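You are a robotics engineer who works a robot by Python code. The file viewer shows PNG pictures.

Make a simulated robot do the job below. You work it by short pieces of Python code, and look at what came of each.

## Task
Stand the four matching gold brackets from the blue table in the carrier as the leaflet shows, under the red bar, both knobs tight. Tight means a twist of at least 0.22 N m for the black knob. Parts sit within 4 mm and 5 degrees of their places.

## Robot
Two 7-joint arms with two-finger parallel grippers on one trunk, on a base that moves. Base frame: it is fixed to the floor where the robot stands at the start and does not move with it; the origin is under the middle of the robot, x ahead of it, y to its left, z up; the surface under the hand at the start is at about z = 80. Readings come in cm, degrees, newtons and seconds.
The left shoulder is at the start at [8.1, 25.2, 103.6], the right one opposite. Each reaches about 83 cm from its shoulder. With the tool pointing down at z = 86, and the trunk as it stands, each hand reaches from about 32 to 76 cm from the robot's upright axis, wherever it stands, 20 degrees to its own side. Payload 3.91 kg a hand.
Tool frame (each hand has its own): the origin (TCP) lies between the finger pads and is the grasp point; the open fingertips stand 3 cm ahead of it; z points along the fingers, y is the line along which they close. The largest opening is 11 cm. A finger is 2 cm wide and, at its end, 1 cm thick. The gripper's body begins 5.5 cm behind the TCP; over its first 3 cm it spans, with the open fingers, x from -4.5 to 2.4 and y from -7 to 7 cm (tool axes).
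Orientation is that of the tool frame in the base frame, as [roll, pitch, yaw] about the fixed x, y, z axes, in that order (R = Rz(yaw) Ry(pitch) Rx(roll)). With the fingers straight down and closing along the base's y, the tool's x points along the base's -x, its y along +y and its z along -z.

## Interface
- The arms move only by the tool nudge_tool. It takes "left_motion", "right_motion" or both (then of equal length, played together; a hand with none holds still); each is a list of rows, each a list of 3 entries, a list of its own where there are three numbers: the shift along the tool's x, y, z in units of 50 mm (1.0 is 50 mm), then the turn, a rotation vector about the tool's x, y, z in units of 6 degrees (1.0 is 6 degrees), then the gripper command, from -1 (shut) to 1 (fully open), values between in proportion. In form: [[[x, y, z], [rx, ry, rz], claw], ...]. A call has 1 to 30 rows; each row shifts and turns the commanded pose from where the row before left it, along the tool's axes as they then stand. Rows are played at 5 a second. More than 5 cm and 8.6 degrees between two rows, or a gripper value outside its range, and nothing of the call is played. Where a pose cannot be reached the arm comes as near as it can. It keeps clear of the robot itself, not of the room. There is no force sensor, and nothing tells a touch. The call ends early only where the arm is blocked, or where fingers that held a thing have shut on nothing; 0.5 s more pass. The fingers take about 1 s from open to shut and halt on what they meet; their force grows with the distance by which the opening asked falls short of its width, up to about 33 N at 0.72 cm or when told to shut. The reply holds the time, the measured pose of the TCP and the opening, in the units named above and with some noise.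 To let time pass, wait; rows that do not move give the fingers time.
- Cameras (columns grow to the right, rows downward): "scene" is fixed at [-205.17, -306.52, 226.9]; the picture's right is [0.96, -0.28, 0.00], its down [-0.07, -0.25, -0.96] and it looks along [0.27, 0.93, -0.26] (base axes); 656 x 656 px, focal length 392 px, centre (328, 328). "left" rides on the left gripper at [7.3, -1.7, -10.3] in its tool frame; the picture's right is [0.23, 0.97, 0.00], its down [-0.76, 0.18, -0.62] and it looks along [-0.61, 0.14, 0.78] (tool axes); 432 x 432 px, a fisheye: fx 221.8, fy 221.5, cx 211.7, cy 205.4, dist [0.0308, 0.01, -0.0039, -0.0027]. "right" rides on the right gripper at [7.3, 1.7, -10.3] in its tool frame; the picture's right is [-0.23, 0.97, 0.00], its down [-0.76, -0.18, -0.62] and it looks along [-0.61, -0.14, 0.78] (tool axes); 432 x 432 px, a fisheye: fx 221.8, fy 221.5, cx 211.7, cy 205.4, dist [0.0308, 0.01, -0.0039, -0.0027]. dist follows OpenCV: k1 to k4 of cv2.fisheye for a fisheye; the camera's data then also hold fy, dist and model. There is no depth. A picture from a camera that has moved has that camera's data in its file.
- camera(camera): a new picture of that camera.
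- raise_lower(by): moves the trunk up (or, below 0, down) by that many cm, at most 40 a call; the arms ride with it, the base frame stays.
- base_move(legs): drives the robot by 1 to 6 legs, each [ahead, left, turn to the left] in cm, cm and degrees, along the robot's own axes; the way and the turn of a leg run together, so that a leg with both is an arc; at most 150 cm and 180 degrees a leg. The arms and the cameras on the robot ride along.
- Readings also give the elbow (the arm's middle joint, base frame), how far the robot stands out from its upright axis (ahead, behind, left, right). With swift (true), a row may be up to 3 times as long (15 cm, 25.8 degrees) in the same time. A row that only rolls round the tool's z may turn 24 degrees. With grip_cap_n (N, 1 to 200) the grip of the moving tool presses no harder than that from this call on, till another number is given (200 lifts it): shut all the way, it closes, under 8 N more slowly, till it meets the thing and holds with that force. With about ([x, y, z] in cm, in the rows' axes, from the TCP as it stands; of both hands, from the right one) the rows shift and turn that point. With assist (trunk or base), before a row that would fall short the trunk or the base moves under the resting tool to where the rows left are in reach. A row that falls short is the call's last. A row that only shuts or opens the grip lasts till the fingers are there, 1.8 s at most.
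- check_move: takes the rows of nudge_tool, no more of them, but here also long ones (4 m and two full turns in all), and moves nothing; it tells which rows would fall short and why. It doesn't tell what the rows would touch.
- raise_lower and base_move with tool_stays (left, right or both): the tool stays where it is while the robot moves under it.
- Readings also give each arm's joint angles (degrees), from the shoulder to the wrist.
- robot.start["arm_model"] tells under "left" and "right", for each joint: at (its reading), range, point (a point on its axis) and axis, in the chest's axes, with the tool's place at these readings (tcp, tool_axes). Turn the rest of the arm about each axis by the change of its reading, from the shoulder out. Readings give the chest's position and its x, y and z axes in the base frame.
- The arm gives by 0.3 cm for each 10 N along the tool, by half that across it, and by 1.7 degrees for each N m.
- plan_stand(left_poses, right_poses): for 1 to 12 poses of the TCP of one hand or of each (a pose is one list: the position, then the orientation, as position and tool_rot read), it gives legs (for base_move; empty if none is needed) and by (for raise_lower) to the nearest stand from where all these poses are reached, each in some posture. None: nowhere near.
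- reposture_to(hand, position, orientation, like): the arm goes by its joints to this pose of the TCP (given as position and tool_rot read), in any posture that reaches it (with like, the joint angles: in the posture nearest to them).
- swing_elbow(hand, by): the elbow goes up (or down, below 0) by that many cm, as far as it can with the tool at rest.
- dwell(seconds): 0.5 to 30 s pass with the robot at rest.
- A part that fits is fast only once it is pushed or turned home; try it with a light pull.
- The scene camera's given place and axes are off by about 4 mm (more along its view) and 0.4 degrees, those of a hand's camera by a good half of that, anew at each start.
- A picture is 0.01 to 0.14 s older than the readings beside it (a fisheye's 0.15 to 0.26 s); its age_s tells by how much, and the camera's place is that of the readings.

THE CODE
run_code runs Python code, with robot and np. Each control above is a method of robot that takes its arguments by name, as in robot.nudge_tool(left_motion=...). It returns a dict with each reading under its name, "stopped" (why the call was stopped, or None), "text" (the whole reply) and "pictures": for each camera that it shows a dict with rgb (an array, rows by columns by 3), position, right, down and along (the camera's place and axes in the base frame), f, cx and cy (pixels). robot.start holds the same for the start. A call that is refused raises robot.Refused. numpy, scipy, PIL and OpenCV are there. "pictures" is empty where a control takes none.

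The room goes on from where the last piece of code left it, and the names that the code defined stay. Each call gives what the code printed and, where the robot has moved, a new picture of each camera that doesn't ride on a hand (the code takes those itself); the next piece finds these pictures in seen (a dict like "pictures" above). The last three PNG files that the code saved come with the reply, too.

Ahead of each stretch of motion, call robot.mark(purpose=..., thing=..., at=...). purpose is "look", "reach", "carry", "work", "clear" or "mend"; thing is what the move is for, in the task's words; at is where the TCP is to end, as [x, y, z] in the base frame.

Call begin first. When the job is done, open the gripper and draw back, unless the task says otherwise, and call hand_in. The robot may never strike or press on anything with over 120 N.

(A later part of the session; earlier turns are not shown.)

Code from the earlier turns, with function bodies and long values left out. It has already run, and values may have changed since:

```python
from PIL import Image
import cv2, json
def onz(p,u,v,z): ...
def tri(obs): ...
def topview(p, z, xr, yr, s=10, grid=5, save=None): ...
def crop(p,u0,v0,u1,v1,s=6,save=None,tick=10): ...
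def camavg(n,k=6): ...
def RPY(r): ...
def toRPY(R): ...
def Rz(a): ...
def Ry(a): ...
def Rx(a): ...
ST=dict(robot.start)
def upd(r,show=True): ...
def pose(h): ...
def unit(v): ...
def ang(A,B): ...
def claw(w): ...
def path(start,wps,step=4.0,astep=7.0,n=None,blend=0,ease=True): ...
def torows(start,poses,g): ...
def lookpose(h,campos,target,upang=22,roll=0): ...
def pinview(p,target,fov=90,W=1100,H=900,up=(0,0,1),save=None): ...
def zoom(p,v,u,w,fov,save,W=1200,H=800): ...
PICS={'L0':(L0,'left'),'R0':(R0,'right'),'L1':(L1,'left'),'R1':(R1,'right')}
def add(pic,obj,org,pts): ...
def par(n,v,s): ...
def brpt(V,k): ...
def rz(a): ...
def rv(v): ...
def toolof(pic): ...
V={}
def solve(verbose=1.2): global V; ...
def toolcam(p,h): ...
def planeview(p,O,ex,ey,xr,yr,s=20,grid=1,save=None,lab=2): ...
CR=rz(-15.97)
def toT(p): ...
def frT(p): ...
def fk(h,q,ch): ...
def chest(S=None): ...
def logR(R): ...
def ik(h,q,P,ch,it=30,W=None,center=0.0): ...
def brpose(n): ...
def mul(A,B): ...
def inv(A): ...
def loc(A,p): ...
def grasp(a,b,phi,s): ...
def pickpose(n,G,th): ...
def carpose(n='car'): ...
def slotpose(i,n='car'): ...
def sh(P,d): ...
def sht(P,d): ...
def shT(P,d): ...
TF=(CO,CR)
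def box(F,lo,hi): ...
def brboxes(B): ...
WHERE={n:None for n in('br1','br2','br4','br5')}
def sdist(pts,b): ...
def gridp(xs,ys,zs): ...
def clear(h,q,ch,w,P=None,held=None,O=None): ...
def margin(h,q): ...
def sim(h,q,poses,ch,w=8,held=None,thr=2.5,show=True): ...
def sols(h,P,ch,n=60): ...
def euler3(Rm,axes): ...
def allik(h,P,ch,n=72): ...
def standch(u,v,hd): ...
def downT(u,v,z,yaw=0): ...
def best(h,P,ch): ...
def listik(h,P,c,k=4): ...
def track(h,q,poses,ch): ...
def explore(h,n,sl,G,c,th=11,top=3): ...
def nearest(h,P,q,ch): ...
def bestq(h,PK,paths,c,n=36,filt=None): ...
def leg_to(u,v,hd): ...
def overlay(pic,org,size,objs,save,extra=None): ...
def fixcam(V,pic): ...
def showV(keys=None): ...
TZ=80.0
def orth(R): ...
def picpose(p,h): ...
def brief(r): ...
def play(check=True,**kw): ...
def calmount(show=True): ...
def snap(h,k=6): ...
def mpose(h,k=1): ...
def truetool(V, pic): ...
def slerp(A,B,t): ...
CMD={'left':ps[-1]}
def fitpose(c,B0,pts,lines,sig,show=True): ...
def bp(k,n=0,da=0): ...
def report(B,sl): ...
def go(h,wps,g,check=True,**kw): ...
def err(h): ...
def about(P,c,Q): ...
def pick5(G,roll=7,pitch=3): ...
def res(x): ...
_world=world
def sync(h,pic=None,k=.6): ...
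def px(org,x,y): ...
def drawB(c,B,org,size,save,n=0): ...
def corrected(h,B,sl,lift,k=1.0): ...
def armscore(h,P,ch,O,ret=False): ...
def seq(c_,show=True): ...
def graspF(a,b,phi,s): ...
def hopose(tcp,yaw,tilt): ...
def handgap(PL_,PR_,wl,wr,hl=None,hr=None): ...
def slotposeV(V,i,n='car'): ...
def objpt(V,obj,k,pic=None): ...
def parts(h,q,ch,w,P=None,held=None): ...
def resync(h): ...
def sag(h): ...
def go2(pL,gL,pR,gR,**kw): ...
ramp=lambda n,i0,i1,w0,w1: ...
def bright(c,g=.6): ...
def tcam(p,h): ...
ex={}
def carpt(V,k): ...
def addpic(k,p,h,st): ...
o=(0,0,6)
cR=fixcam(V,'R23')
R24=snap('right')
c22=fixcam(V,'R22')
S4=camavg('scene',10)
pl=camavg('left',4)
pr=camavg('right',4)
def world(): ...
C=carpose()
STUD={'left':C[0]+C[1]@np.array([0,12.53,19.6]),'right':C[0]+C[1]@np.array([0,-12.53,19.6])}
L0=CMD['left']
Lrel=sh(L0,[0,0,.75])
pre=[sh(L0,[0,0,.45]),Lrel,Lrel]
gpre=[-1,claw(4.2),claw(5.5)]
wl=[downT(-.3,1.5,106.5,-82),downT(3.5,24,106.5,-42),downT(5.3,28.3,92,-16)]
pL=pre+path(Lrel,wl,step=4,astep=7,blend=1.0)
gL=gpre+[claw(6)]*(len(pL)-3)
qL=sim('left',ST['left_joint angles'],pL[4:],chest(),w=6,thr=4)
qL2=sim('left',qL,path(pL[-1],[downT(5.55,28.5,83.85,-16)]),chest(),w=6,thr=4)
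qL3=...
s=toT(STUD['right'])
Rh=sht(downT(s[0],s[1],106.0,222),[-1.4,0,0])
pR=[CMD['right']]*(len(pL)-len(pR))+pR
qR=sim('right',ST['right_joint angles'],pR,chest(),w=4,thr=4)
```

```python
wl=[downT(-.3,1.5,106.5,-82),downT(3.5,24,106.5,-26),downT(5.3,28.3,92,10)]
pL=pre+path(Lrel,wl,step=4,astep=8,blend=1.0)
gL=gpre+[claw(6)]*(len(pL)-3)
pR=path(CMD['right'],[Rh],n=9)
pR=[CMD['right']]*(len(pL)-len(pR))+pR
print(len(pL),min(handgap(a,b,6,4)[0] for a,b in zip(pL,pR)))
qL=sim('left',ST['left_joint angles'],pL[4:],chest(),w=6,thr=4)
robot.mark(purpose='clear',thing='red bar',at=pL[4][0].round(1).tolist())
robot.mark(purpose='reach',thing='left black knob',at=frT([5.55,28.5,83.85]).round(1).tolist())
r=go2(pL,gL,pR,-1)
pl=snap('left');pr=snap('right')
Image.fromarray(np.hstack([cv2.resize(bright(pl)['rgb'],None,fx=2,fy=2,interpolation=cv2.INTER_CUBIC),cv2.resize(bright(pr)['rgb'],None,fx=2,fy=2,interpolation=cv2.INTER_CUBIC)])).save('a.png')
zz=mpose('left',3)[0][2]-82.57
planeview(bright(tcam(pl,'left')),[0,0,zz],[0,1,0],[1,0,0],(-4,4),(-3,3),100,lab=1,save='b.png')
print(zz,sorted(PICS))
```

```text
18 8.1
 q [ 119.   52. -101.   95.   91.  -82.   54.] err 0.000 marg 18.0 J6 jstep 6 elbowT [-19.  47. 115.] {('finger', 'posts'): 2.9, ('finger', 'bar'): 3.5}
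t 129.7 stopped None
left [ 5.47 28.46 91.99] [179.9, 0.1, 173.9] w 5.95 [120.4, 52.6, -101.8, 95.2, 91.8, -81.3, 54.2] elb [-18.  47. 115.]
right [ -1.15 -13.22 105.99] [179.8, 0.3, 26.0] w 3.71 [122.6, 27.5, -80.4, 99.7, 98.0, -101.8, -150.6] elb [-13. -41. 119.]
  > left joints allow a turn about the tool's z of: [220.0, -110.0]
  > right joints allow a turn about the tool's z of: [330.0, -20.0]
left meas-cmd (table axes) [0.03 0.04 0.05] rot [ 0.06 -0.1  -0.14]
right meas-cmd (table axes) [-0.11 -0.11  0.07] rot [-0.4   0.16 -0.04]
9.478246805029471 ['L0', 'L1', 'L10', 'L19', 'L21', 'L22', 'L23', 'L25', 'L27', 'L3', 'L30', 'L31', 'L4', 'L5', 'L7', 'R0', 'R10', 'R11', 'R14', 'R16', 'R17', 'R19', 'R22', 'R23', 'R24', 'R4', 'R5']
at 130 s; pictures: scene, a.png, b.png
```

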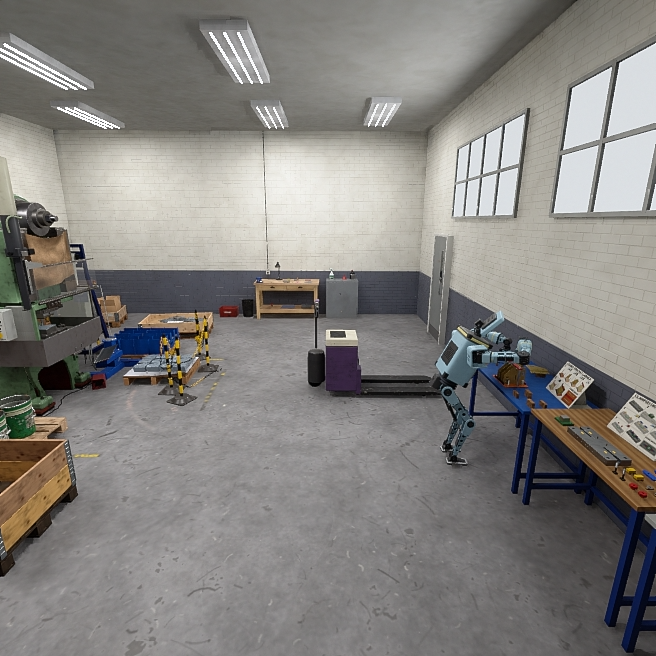

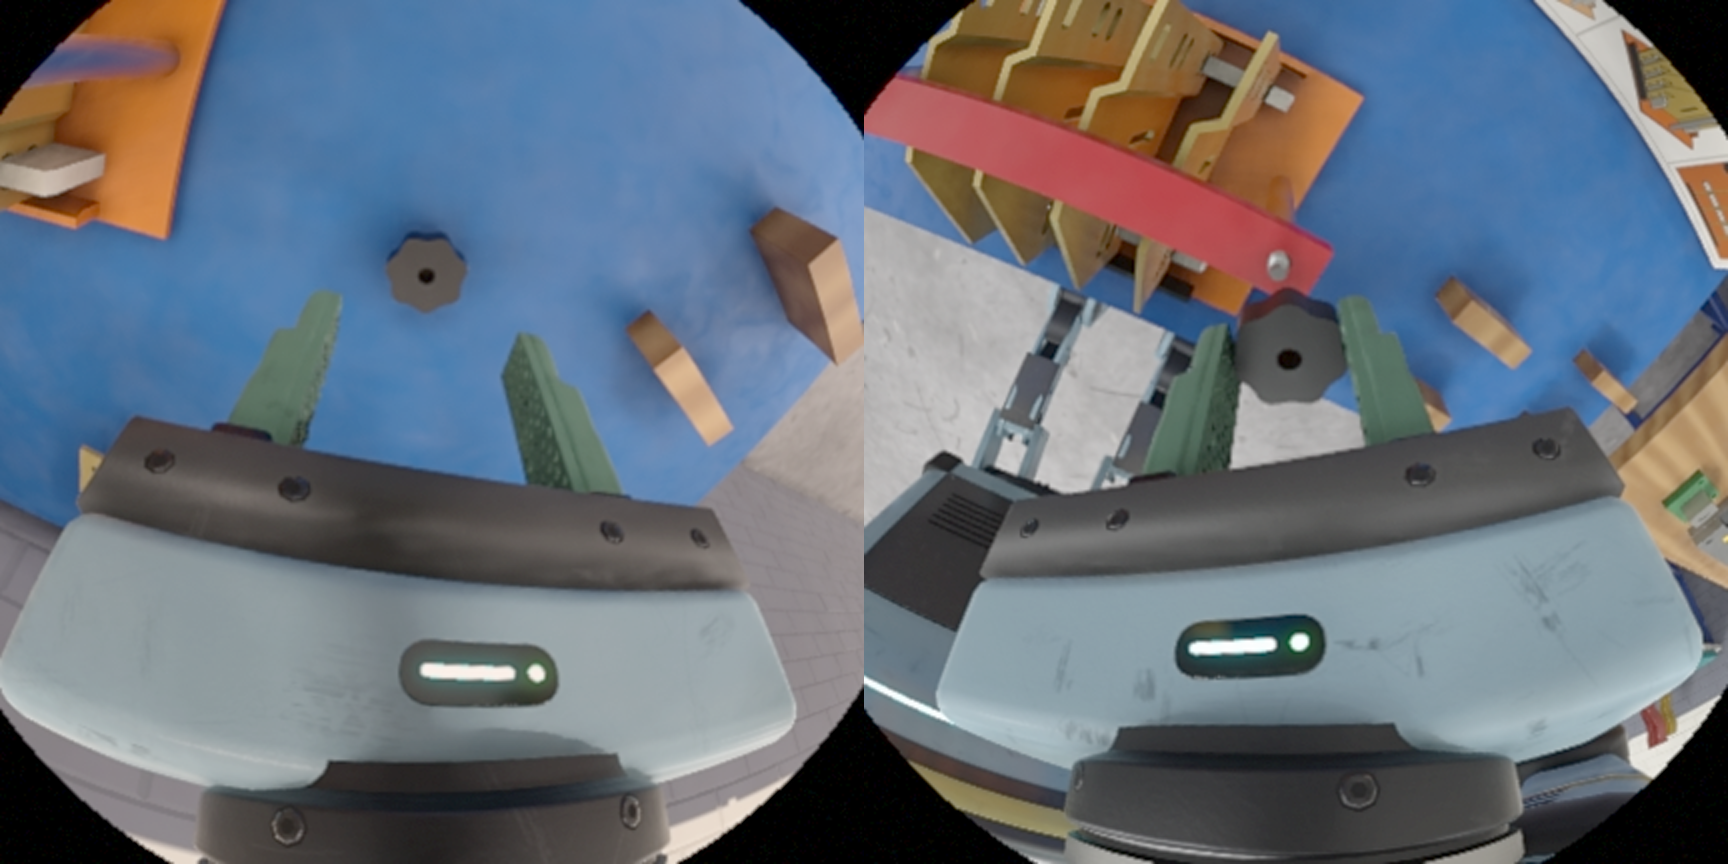

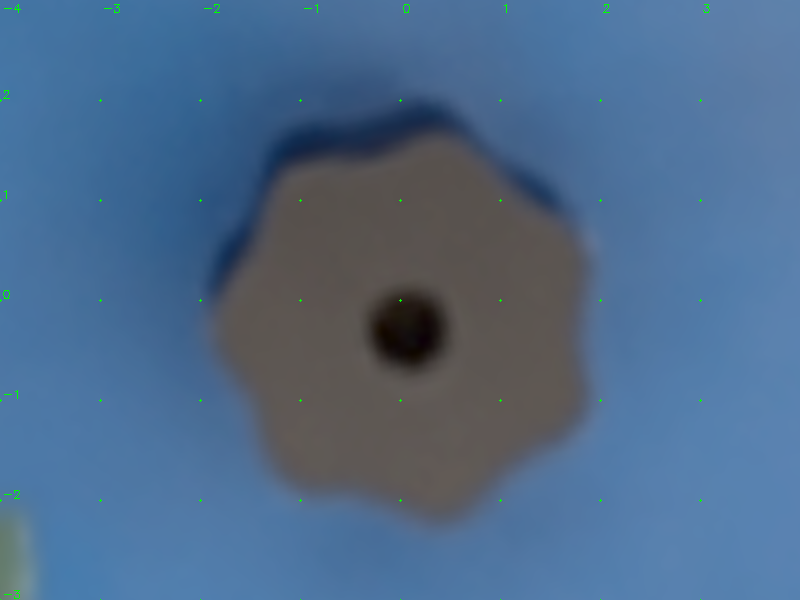

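```python
addpic('R25',pr,'right','sB');addpic('L32',pl,'left','sB')
Pm=picpose(pr,'right');print('stud in tool (nominal)',loc(Pm,STUD['right']) if True else 0)
zz=Pm[0][2]-STUD['right'][2]
planeview(bright(tcam(pr,'right')),[0,0,zz],[0,1,0],[1,0,0],(-3.5,3.5),(-1.5,4.5),120,lab=1,save='b.png')
overlay('R25',(100,0,6),(170,170),['car'],'a.png',{**ex,'tip':STUD['right'],'foot':STUD['right']-[0,0,1.6]})
planeview(bright(tcam(pr,'right')),[0,0,1.35],[0,1,0],[1,0,0],(-3.5,3.5),(-3,3),120,lab=1,save='c.png')
```

```text
stud in tool (nominal) [ 1.6  -0.03  5.67]
R25 (100, 0, 6) {'car.NR': (513, 939), 'car.FR': (898, 285), 'car.kR': (375, 884), 'car.oR': (737, 201), 'car.f3': (143, 661), 'car.f4': (307, 732), 'car.r1': (41, 38), 'car.r2': (217, 97), 'car.r3': (403, 171), 'car.r4': (592, 259), 'car.pRb': (647, 548), 'car.pRs': (642, 736), 'car.pRt': (640, 798), '3P1': (39, 850), '3P3': (104, 238), '4P1': (213, 924), '4P2': (230, 739), '4P3': (397, 358), '4P5': (634, 81), 'hR': (641, 754), 'tip': (640, 801), 'foot': (641, 762)}
at 130 s; pictures: b.png, a.png, c.png
```

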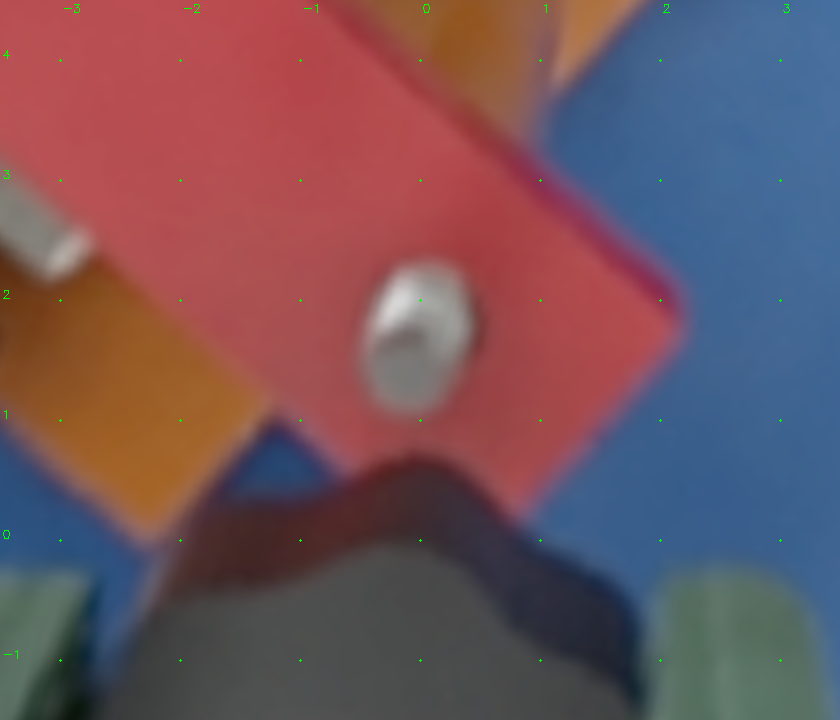

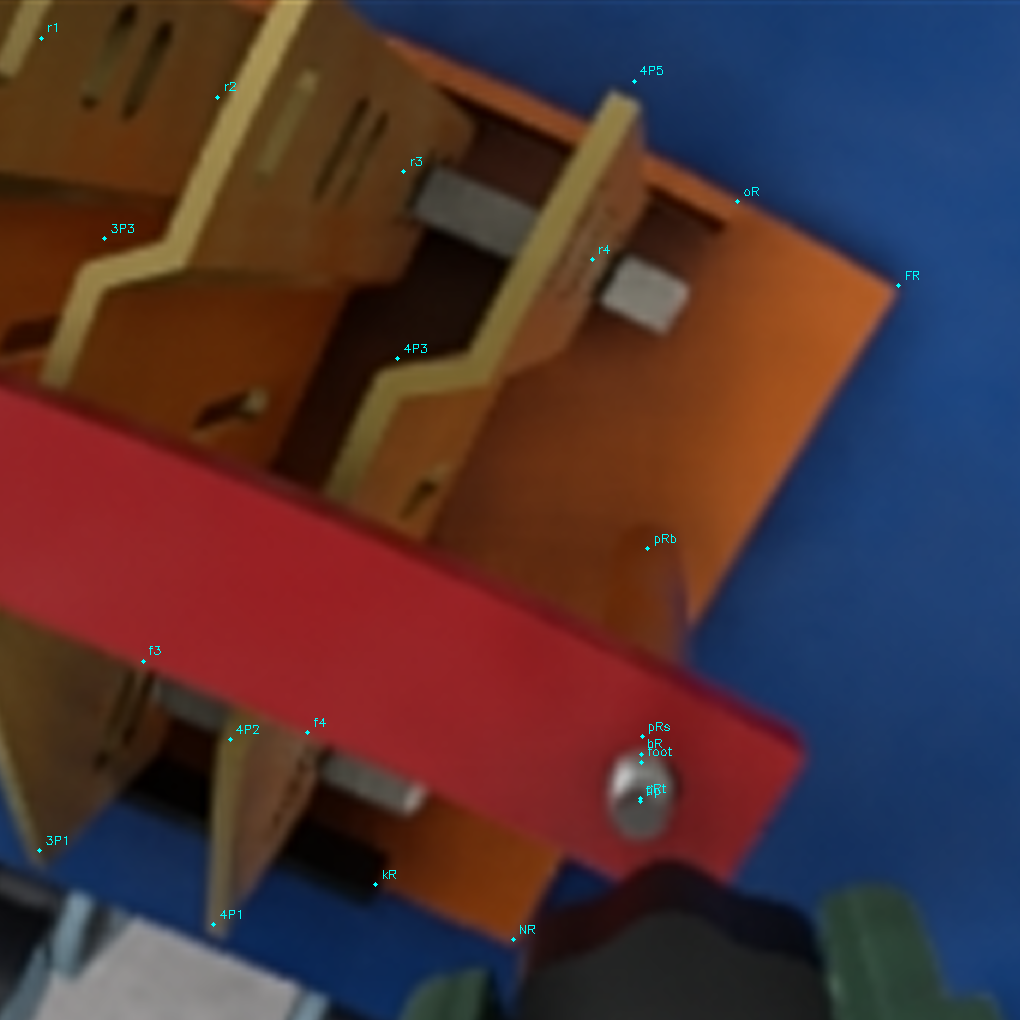

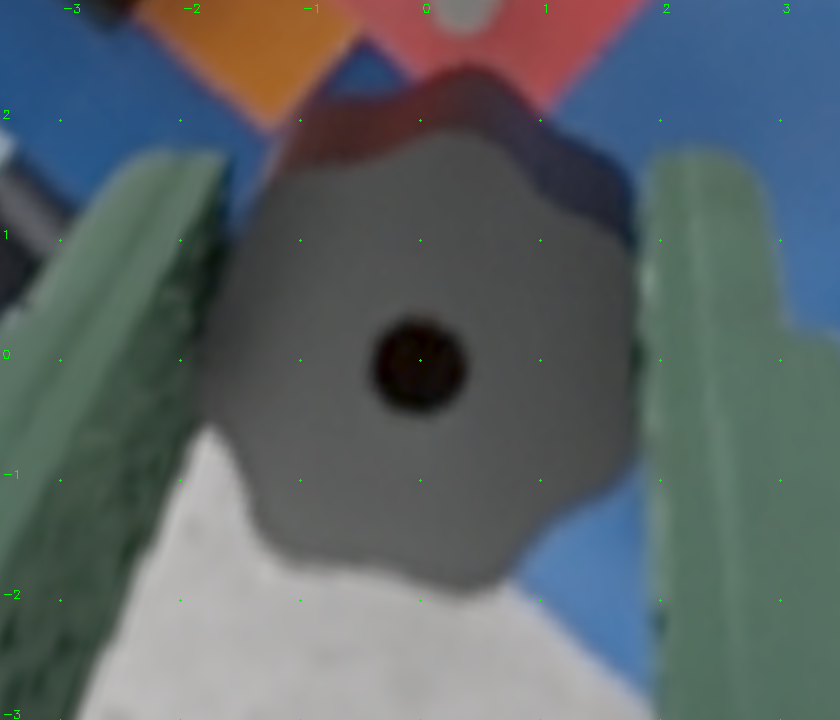

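```python
add('R25','car',(100,0,6),{'FR':(898,289),'NR':(513,944),'kR':(377,886)})
add('R25','sl4',(100,0,6),{'P5m':(626,95),'P3m':(388,382)})
S=solve()
Tt=truetool(V,'R25');C=carpose()
STUD={'left':C[0]+C[1]@np.array([0,12.53,19.6]),'right':C[0]+C[1]@np.array([0,-12.53,19.6])}
print(V['pR25'],toT(Tt[0]),np.degrees(logR(Tt[1]@CMD['right'][1].T))@CR,loc(Tt,STUD['right']))
print(toT(pose('right')[0]),np.degrees(logR(pose('right')[1]@CMD['right'][1].T))@CR)
overlay('R25',(100,0,6),(170,170),['car'],'a.png',{**ex,'tip':STUD['right'],'foot':STUD['right']-[0,0,1.6]})
```

```text
rms 0.2900053072771985
('L4', 'tool', '+-', 134.25, 139.0) [0.06 1.21]
('R22', 'sl4', 'P3m', 77.16666666666667, 104.0) [0.28 1.44]
('R23', 'sl4', 'P3m', 79.5, 102.33333333333333) [0.21 1.77]
[ 0.08 -0.16 -0.08 -0.08 -0.11 -0.  ] [ -1.27 -13.41 106.04] [-0.36  0.27 -0.08] [ 1.46 -0.14  5.63]
[ -1.15 -13.22 105.99] [-0.35  0.09 -0.03]
R25 (100, 0, 6) {'car.NR': (513, 943), 'car.FR': (897, 290), 'car.kR': (376, 888), 'car.oR': (736, 207), 'car.f3': (143, 667), 'car.f4': (307, 738), 'car.r1': (39, 45), 'car.r2': (215, 104), 'car.r3': (401, 178), 'car.r4': (590, 265), 'car.pRb': (647, 553), 'car.pRs': (638, 747), 'car.pRt': (635, 811), '3P1': (40, 856), '3P3': (101, 251), '4P1': (214, 930), '4P2': (228, 750), '4P3': (393, 370), '4P5': (629, 92), 'hR': (637, 765), 'tip': (636, 814), 'foot': (637, 774)}
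at 130 s; pictures: a.png
```

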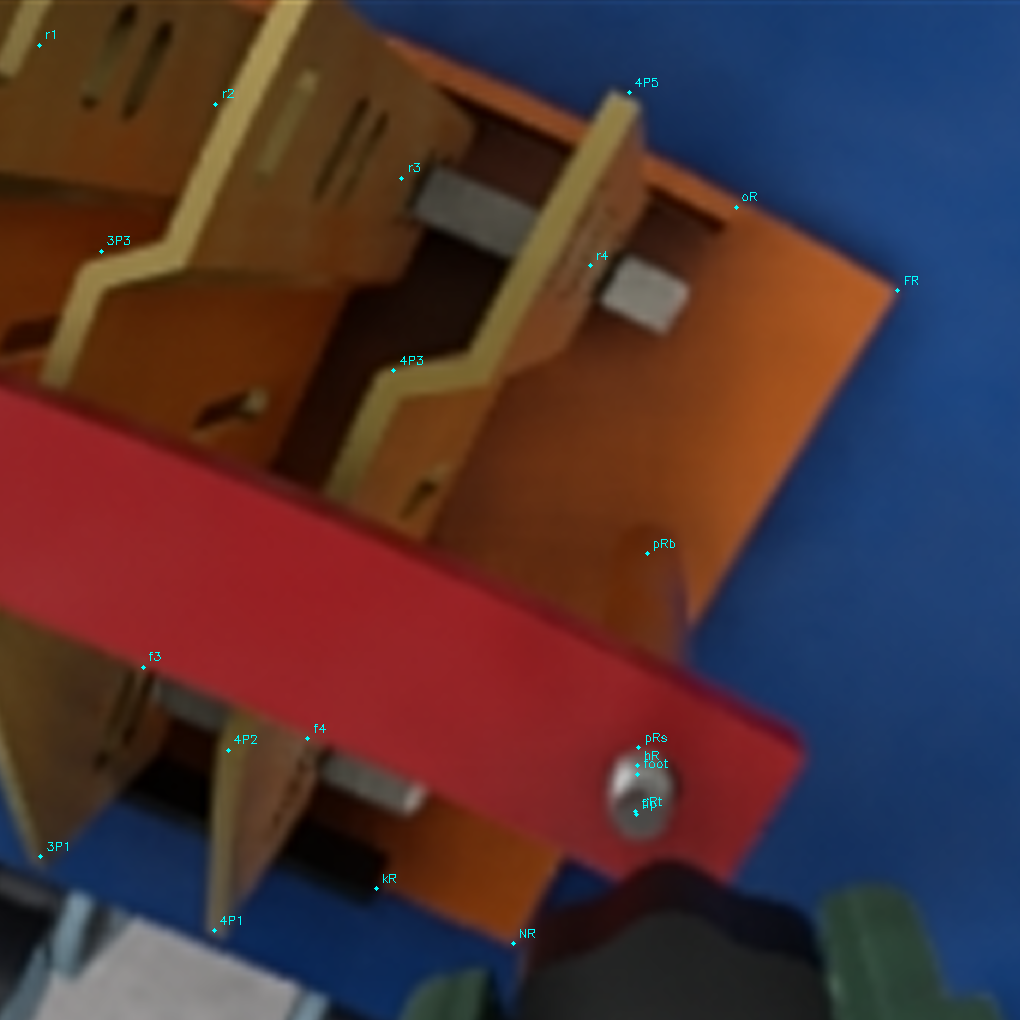

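```python
CMD['right']=(Tt[0],slerp(Tt[1],pose('right')[1],.3))
sR=Tt[0]+Tt[1]@np.array([1.45,-.11,5.63]);s=toT(sR);print(s)
def onst(z,yaw,s=s,off=(.05,.0)): return sht(downT(s[0],s[1],z,yaw),[off[0],off[1],0])
pR=path(CMD['right'],[onst(104.9,230)],n=3)+[onst(z,230) for z in (104.6,104.35,104.1,103.9,103.75)]
Lg=sht(CMD['left'],[-.29,-.02,0]);Lg=(np.r_[Lg[0][:2],83.82],Lg[1])
pL=path(CMD['left'],[sh(Lg,[0,0,2.5]),Lg],n=5)+[Lg]*3
gL=[claw(6)]*4+[claw(5.5),claw(5),-1,-1]
robot.mark(purpose='carry',thing='right black knob',at=pR[-1][0].round(1).tolist())
r=go2(pL,gL,pR,-1)
def both(save='a.png'):
    global pl,pr
    pl=snap('left');pr=snap('right')
    Image.fromarray(np.hstack([cv2.resize(bright(pl)['rgb'],None,fx=2,fy=2,interpolation=cv2.INTER_CUBIC),cv2.resize(bright(pr)['rgb'],None,fx=2,fy=2,interpolation=cv2.INTER_CUBIC)])).save(save)
def kview(p,h,z=1.35): return planeview(bright(tcam(p,h)),[0,0,z],[0,1,0],[1,0,0],(-3.5,3.5),(-3,4),110,lab=1)
both();Image.fromarray(np.hstack([kview(pl,'left'),kview(pr,'right')])).save('b.png')
```

```text
[ -0.29 -12.4  100.4 ]
t 131.6 stopped None
left [ 5.75 28.55 83.97] [-180.0, -0.1, 173.8] w 3.75 [111.7, 50.1, -103.5, 90.7, 86.9, -73.3, 53.3] elb [-18.  47. 112.]
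right [ -0.25 -12.15 103.69] [179.8, -0.2, 34.2] w 3.71 [121.0, 26.0, -82.4, 98.1, 95.5, -99.0, -159.3] elb [-13. -40. 117.]
  > left joints allow a turn about the tool's z of: [220.0, -120.0]
  > right joints allow a turn about the tool's z of: [330.0, -10.0]
left meas-cmd (table axes) [ 0.08 -0.04  0.06] rot [ 0.08  0.09 -0.2 ]
right meas-cmd (table axes) [-0.17  0.13 -0.22] rot [-0.05 -0.41 -0.07]
at 132 s; pictures: scene, a.png, b.png
```

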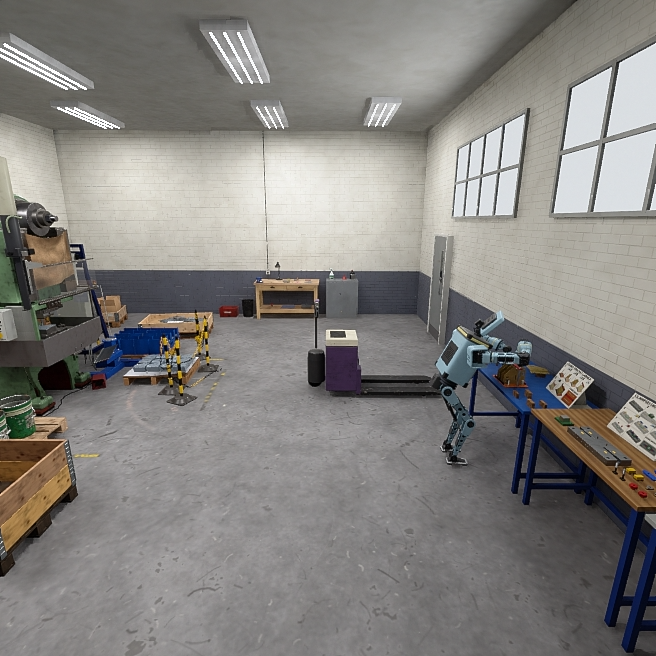

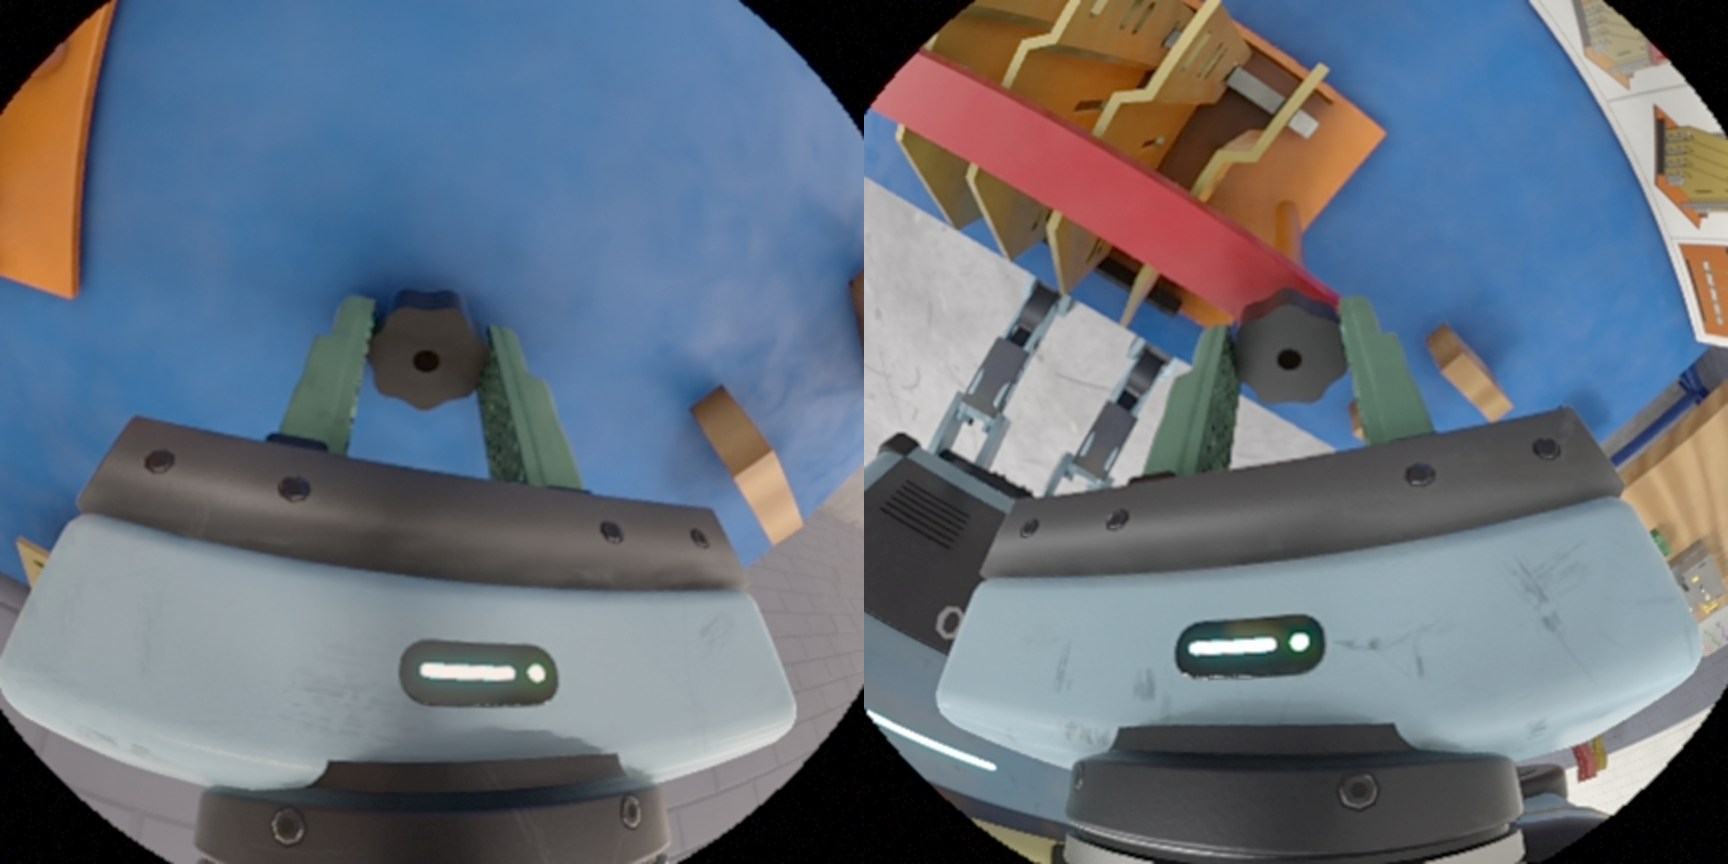

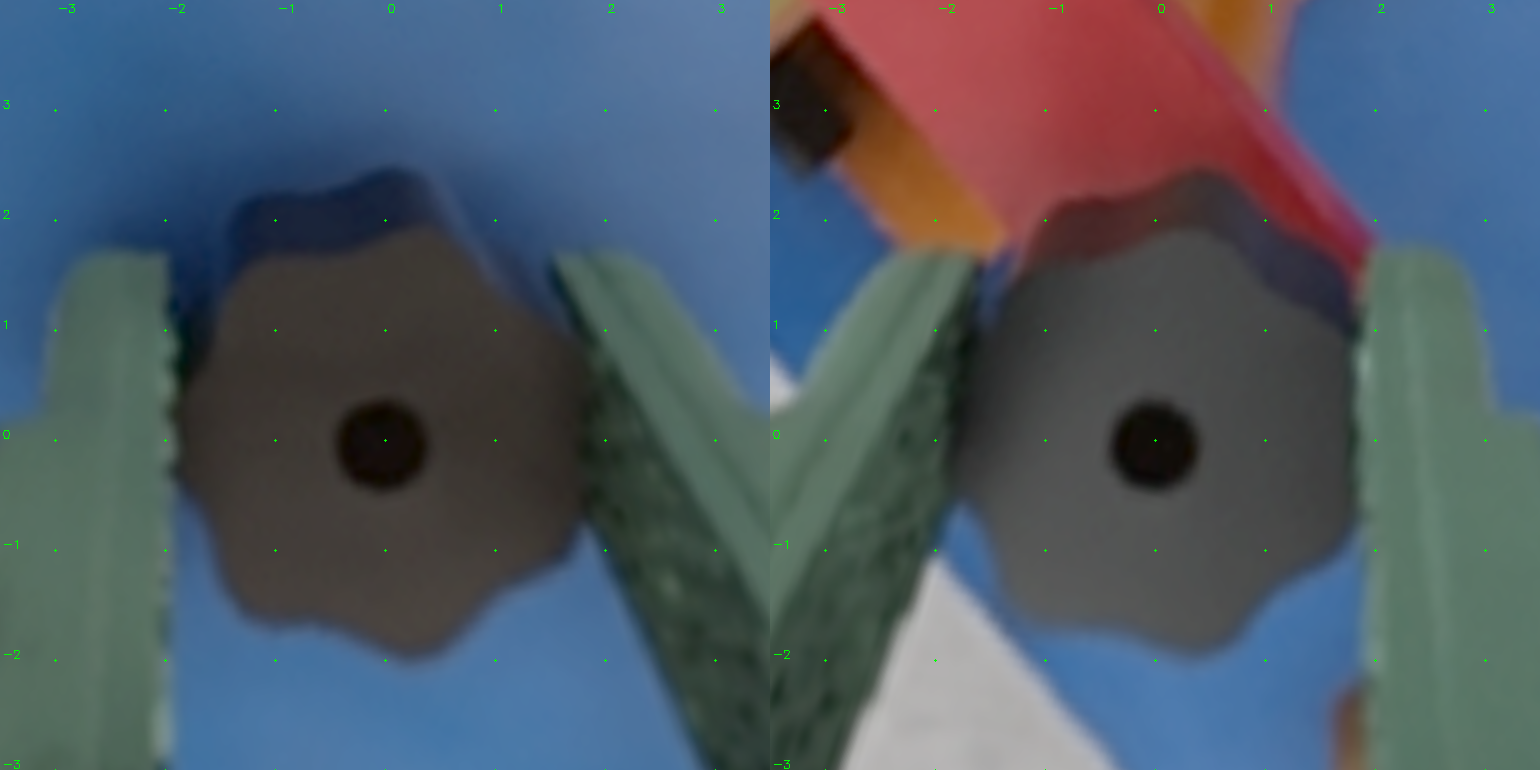

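```python
sl=toT(STUD['left'])
Lh=sht(downT(sl[0],sl[1],106.0,82),[-1.4,0,0])
t0=toT(CMD['left'][0]);th=toT(Lh[0])
pL=path(CMD['left'],[downT(t0[0],t0[1],87.5,14),downT(1.3,19.0,106,68),Lh],step=3.6,astep=7.5,blend=1.0)
n=len(pL)
for P in pL: print(toT(P[0]).round(1),end=' ')
print()
pR=[onst(z,230) for z in np.linspace(103.75,103.15,n+1)[1:]]
qL=sim('left',ST['left_joint angles'],pL,chest(),w=4,thr=4)
print(n,[handgap(a,b,4,4) for a,b in zip(pL,pR)][-3:])
print(handgap(downT(sl[0],sl[1],103.5,92),pR[-1],4,4))
for dy in (0,):
    print([handgap(downT(sl[0],sl[1],103.2,92-a),onst(103.2,230-a),6,6)[0] for a in range(0,330,20)])
    print([handgap(downT(sl[0],sl[1],103.2,92),onst(103.2,230-a),6,6)[0] for a in range(0,330,20)])
    print([handgap(Lh,onst(103.2,230-a),6,6)[0] for a in range(0,330,20)])
```

```text
[ 5.6 28.3 85.5] [ 5.3 27.7 88.3] [ 4.8 26.7 90.8] [ 4.3 25.5 93.1] [ 3.7 24.3 95.5] [ 3.2 23.1 97.8] [  2.6  21.9 100.2] [  2.1  20.7 102.5] [  1.5  19.4 104.7] [  0.9  17.6 105.8] [  0.2  15.3 106. ] [ -0.1  14.1 106. ] 
 q [134.  39. -95. 104. 105. -93. 149.] err 0.000 marg 21.0 J6 jstep 10 elbowT [-15.  41. 123.] {('finger', 'table'): 2.5, ('finger', 'posts'): 2.9, ('finger', 'knobs'): -0.1}
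12 [(14.7, 'cam', 'cam'), (12.4, 'cam', 'cam'), (11.3, 'cam', 'cam')]
(9.8, 'cam', 'cam')
[9.8, 9.5, 11.0, 12.3, 13.1, 13.6, 13.3, 14.3, 13.5, 14.3, 13.4, 13.4, 13.2, 12.5, 11.0, 9.4, 10.0]
[9.8, 10.0, 9.9, 10.3, 9.8, 10.3, 10.1, 10.9, 10.5, 10.1, 10.0, 9.9, 10.3, 9.8, 8.3, 6.6, 6.3]
[11.3, 11.4, 11.4, 11.6, 11.2, 11.4, 11.4, 12.2, 11.6, 11.3, 11.3, 11.4, 11.6, 11.3, 9.0, 7.6, 7.6]
at 132 s; pictures: none, as the robot has not moved
```

```python
robot.mark(purpose='carry',thing='left black knob',at=(STUD['left']+[0,0,3.2]).round(1).tolist())
r=go2(pL,-1,pR,-1)
both();addpic('L33',pl,'left','sB')
Pm=picpose(pl,'left');print('stud in tool (nominal)',loc(Pm,STUD['left']))
zz=Pm[0][2]-STUD['left'][2]
Image.fromarray(np.hstack([kview(pl,'left',zz),kview(pr,'right')])).save('b.png')
overlay('L33',(130,0,6),(190,170),['car'],'c.png',{**ex,'tip':STUD['left'],'foot':STUD['left']-[0,0,1.6]})
```

```text
t 134.5 stopped None
left [ -0.13  14.1  106.28] [-179.8, -0.3, -114.1] w 3.75 [135.6, 39.0, -96.5, 104.0, 106.1, -91.7, 148.4] elb [-15.  41. 123.]
right [ -0.11 -12.24 103.3 ] [179.8, -0.1, 34.1] w 3.69 [120.8, 26.0, -82.5, 98.1, 95.2, -98.8, -159.3] elb [-13. -39. 117.]
  > left joints allow a turn about the tool's z of: [320.0, -20.0]
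  > right joints allow a turn about the tool's z of: [330.0, -10.0]
left meas-cmd (table axes) [-0.19  0.04  0.11] rot [-0.44  0.01 -0.07]
right meas-cmd (table axes) [-0.02  0.05 -0.01] rot [-0.13 -0.23 -0.07]
stud in tool (nominal) [ 1.37 -0.2   5.72]
L33 (130, 0, 6) {'car.NL': (929, 690), 'car.FL': (145, 614), 'car.kL': (960, 542), 'car.oL': (143, 456), 'car.f1': (842, 395), 'car.f2': (874, 199), 'car.f3': (902, 6), 'car.r1': (251, 286), 'car.r2': (263, 84), 'car.pLb': (497, 560), 'car.pLs': (505, 746), 'car.pLt': (508, 808), '1P1': (1064, 445), '1P2': (756, 387), '1P3': (287, 341), '2P1': (1108, 230), '2P2': (803, 63), '2P3': (310, 10), 'tip': (508, 810), 'foot': (506, 772)}
at 134 s; pictures: scene, a.png, b.png, c.png
```

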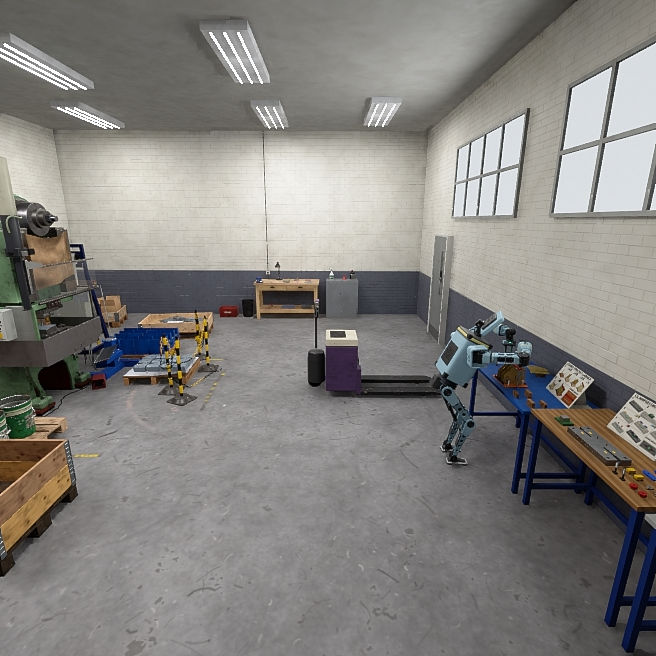

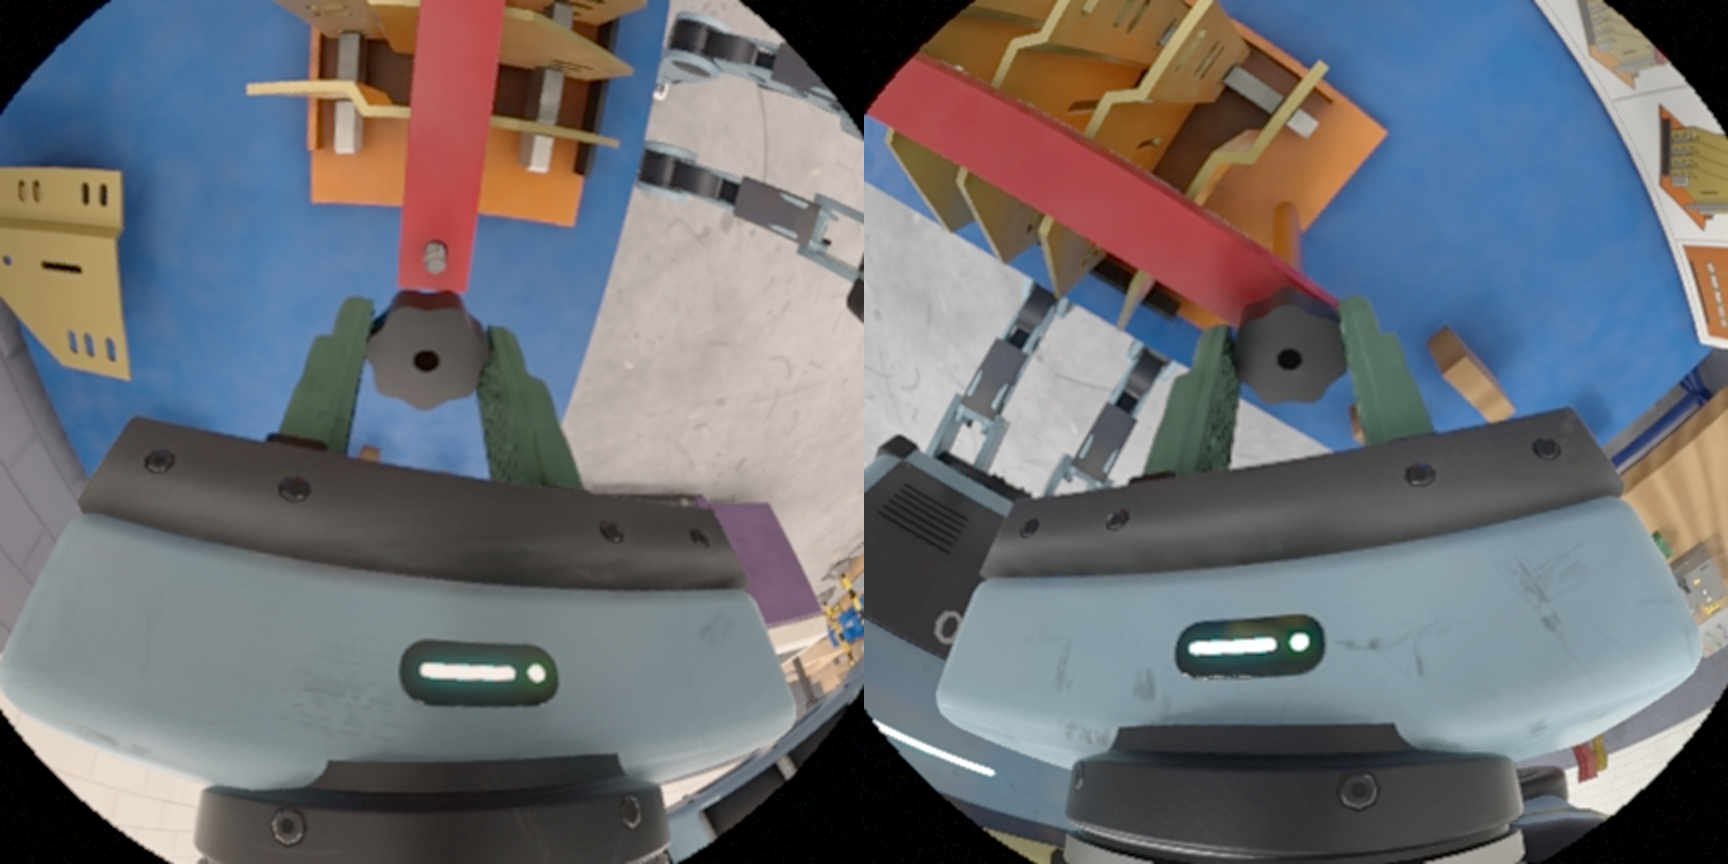

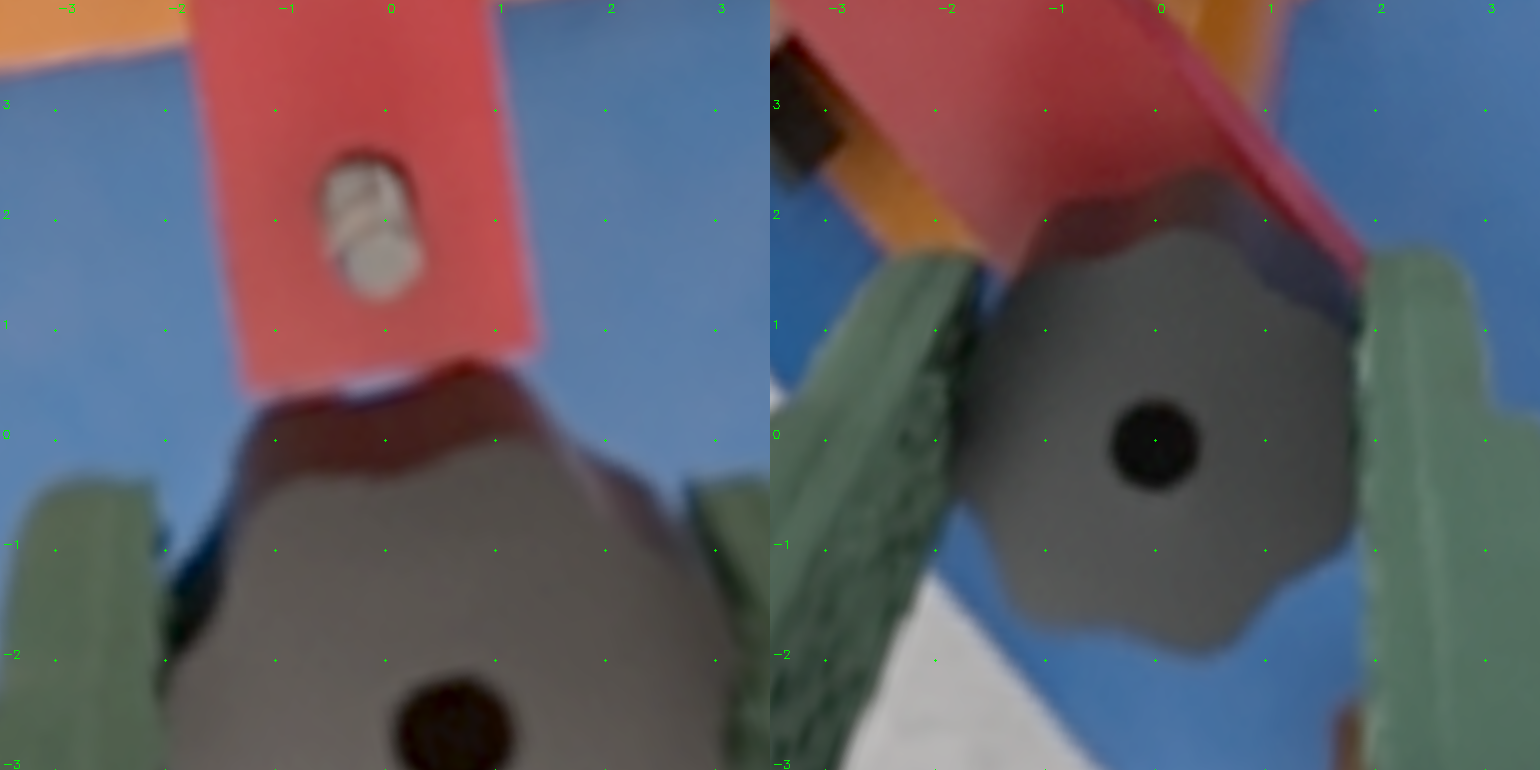

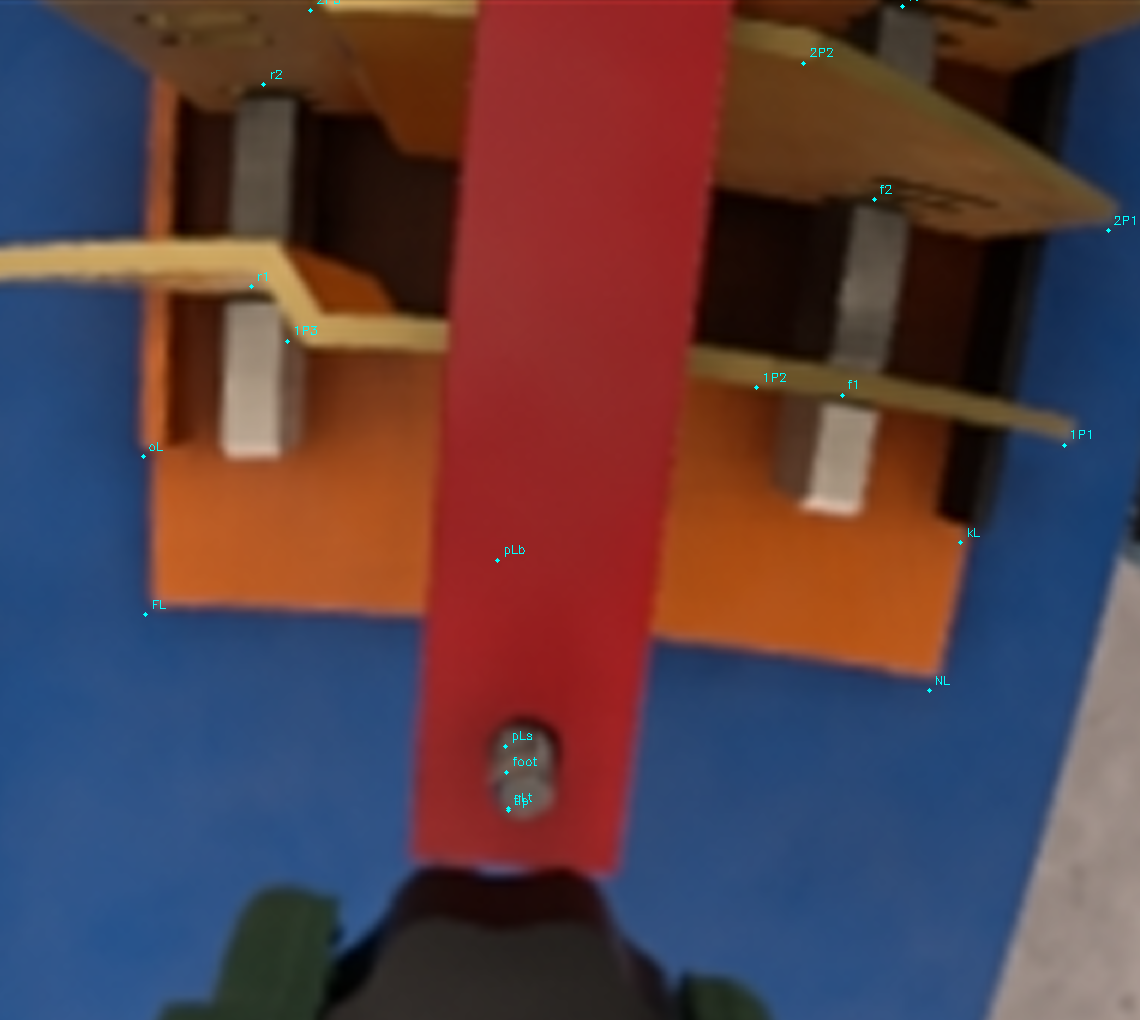

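```python
add('L33','car',(130,0,6),{'FL':(153,603),'NL':(940,677),'oL':(150,446),'kL':(971,529)})
add('L33','sl1',(130,0,6),{'P3m':(309,330)})
S=solve()
TtL=truetool(V,'L33');C=carpose()
STUD={'left':C[0]+C[1]@np.array([0,12.53,19.6]),'right':C[0]+C[1]@np.array([0,-12.53,19.6])}
print(V['pL33'],toT(TtL[0]),np.degrees(logR(TtL[1]@CMD['left'][1].T))@CR,loc(TtL,STUD['left']))
print(toT(pose('left')[0]),np.degrees(logR(pose('left')[1]@CMD['left'][1].T))@CR)
overlay('L33',(130,0,6),(190,170),['car'],'c.png',{**ex,'tip':STUD['left'],'foot':STUD['left']-[0,0,1.6]})
planeview(bright(fixcam(V,'L33')),C[0]+[0,0,18.0],C[1][:,0],C[1][:,1],(-3,3),(8,16),110,lab=1,save='b.png')
for k in range(3): print(toT(mpose('right',6)[0]))
```

```text
rms 0.2895280572764648
('L4', 'tool', '+-', 134.25, 139.0) [0.08 1.22]
('R22', 'sl4', 'P3m', 77.16666666666667, 104.0) [0.26 1.45]
('R23', 'sl4', 'P3m', 79.5, 102.33333333333333) [0.21 1.77]
[-0.1   0.09  0.09 -0.21 -0.22  0.07] [ -0.15  14.3  106.12] [-0.22 -0.1  -0.26] [ 1.6  -0.07  5.72]
[ -0.13  14.1  106.28] [-0.33 -0.16 -0.13]
L33 (130, 0, 6) {'car.NL': (939, 679), 'car.FL': (153, 604), 'car.kL': (970, 530), 'car.oL': (150, 445), 'car.f1': (852, 382), 'car.f2': (883, 186), 'car.r1': (259, 274), 'car.r2': (271, 72), 'car.pLb': (506, 548), 'car.pLs': (518, 731), 'car.pLt': (522, 792), '1P1': (1075, 432), '1P2': (769, 371), '1P3': (298, 325), '2P1': (1118, 217), '2P2': (816, 47), 'tip': (522, 795), 'foot': (519, 757)}
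[ -0.29 -12.31 103.14]
[ -0.29 -12.31 103.14]
[ -0.29 -12.31 103.14]
at 134 s; pictures: c.png, b.png
```

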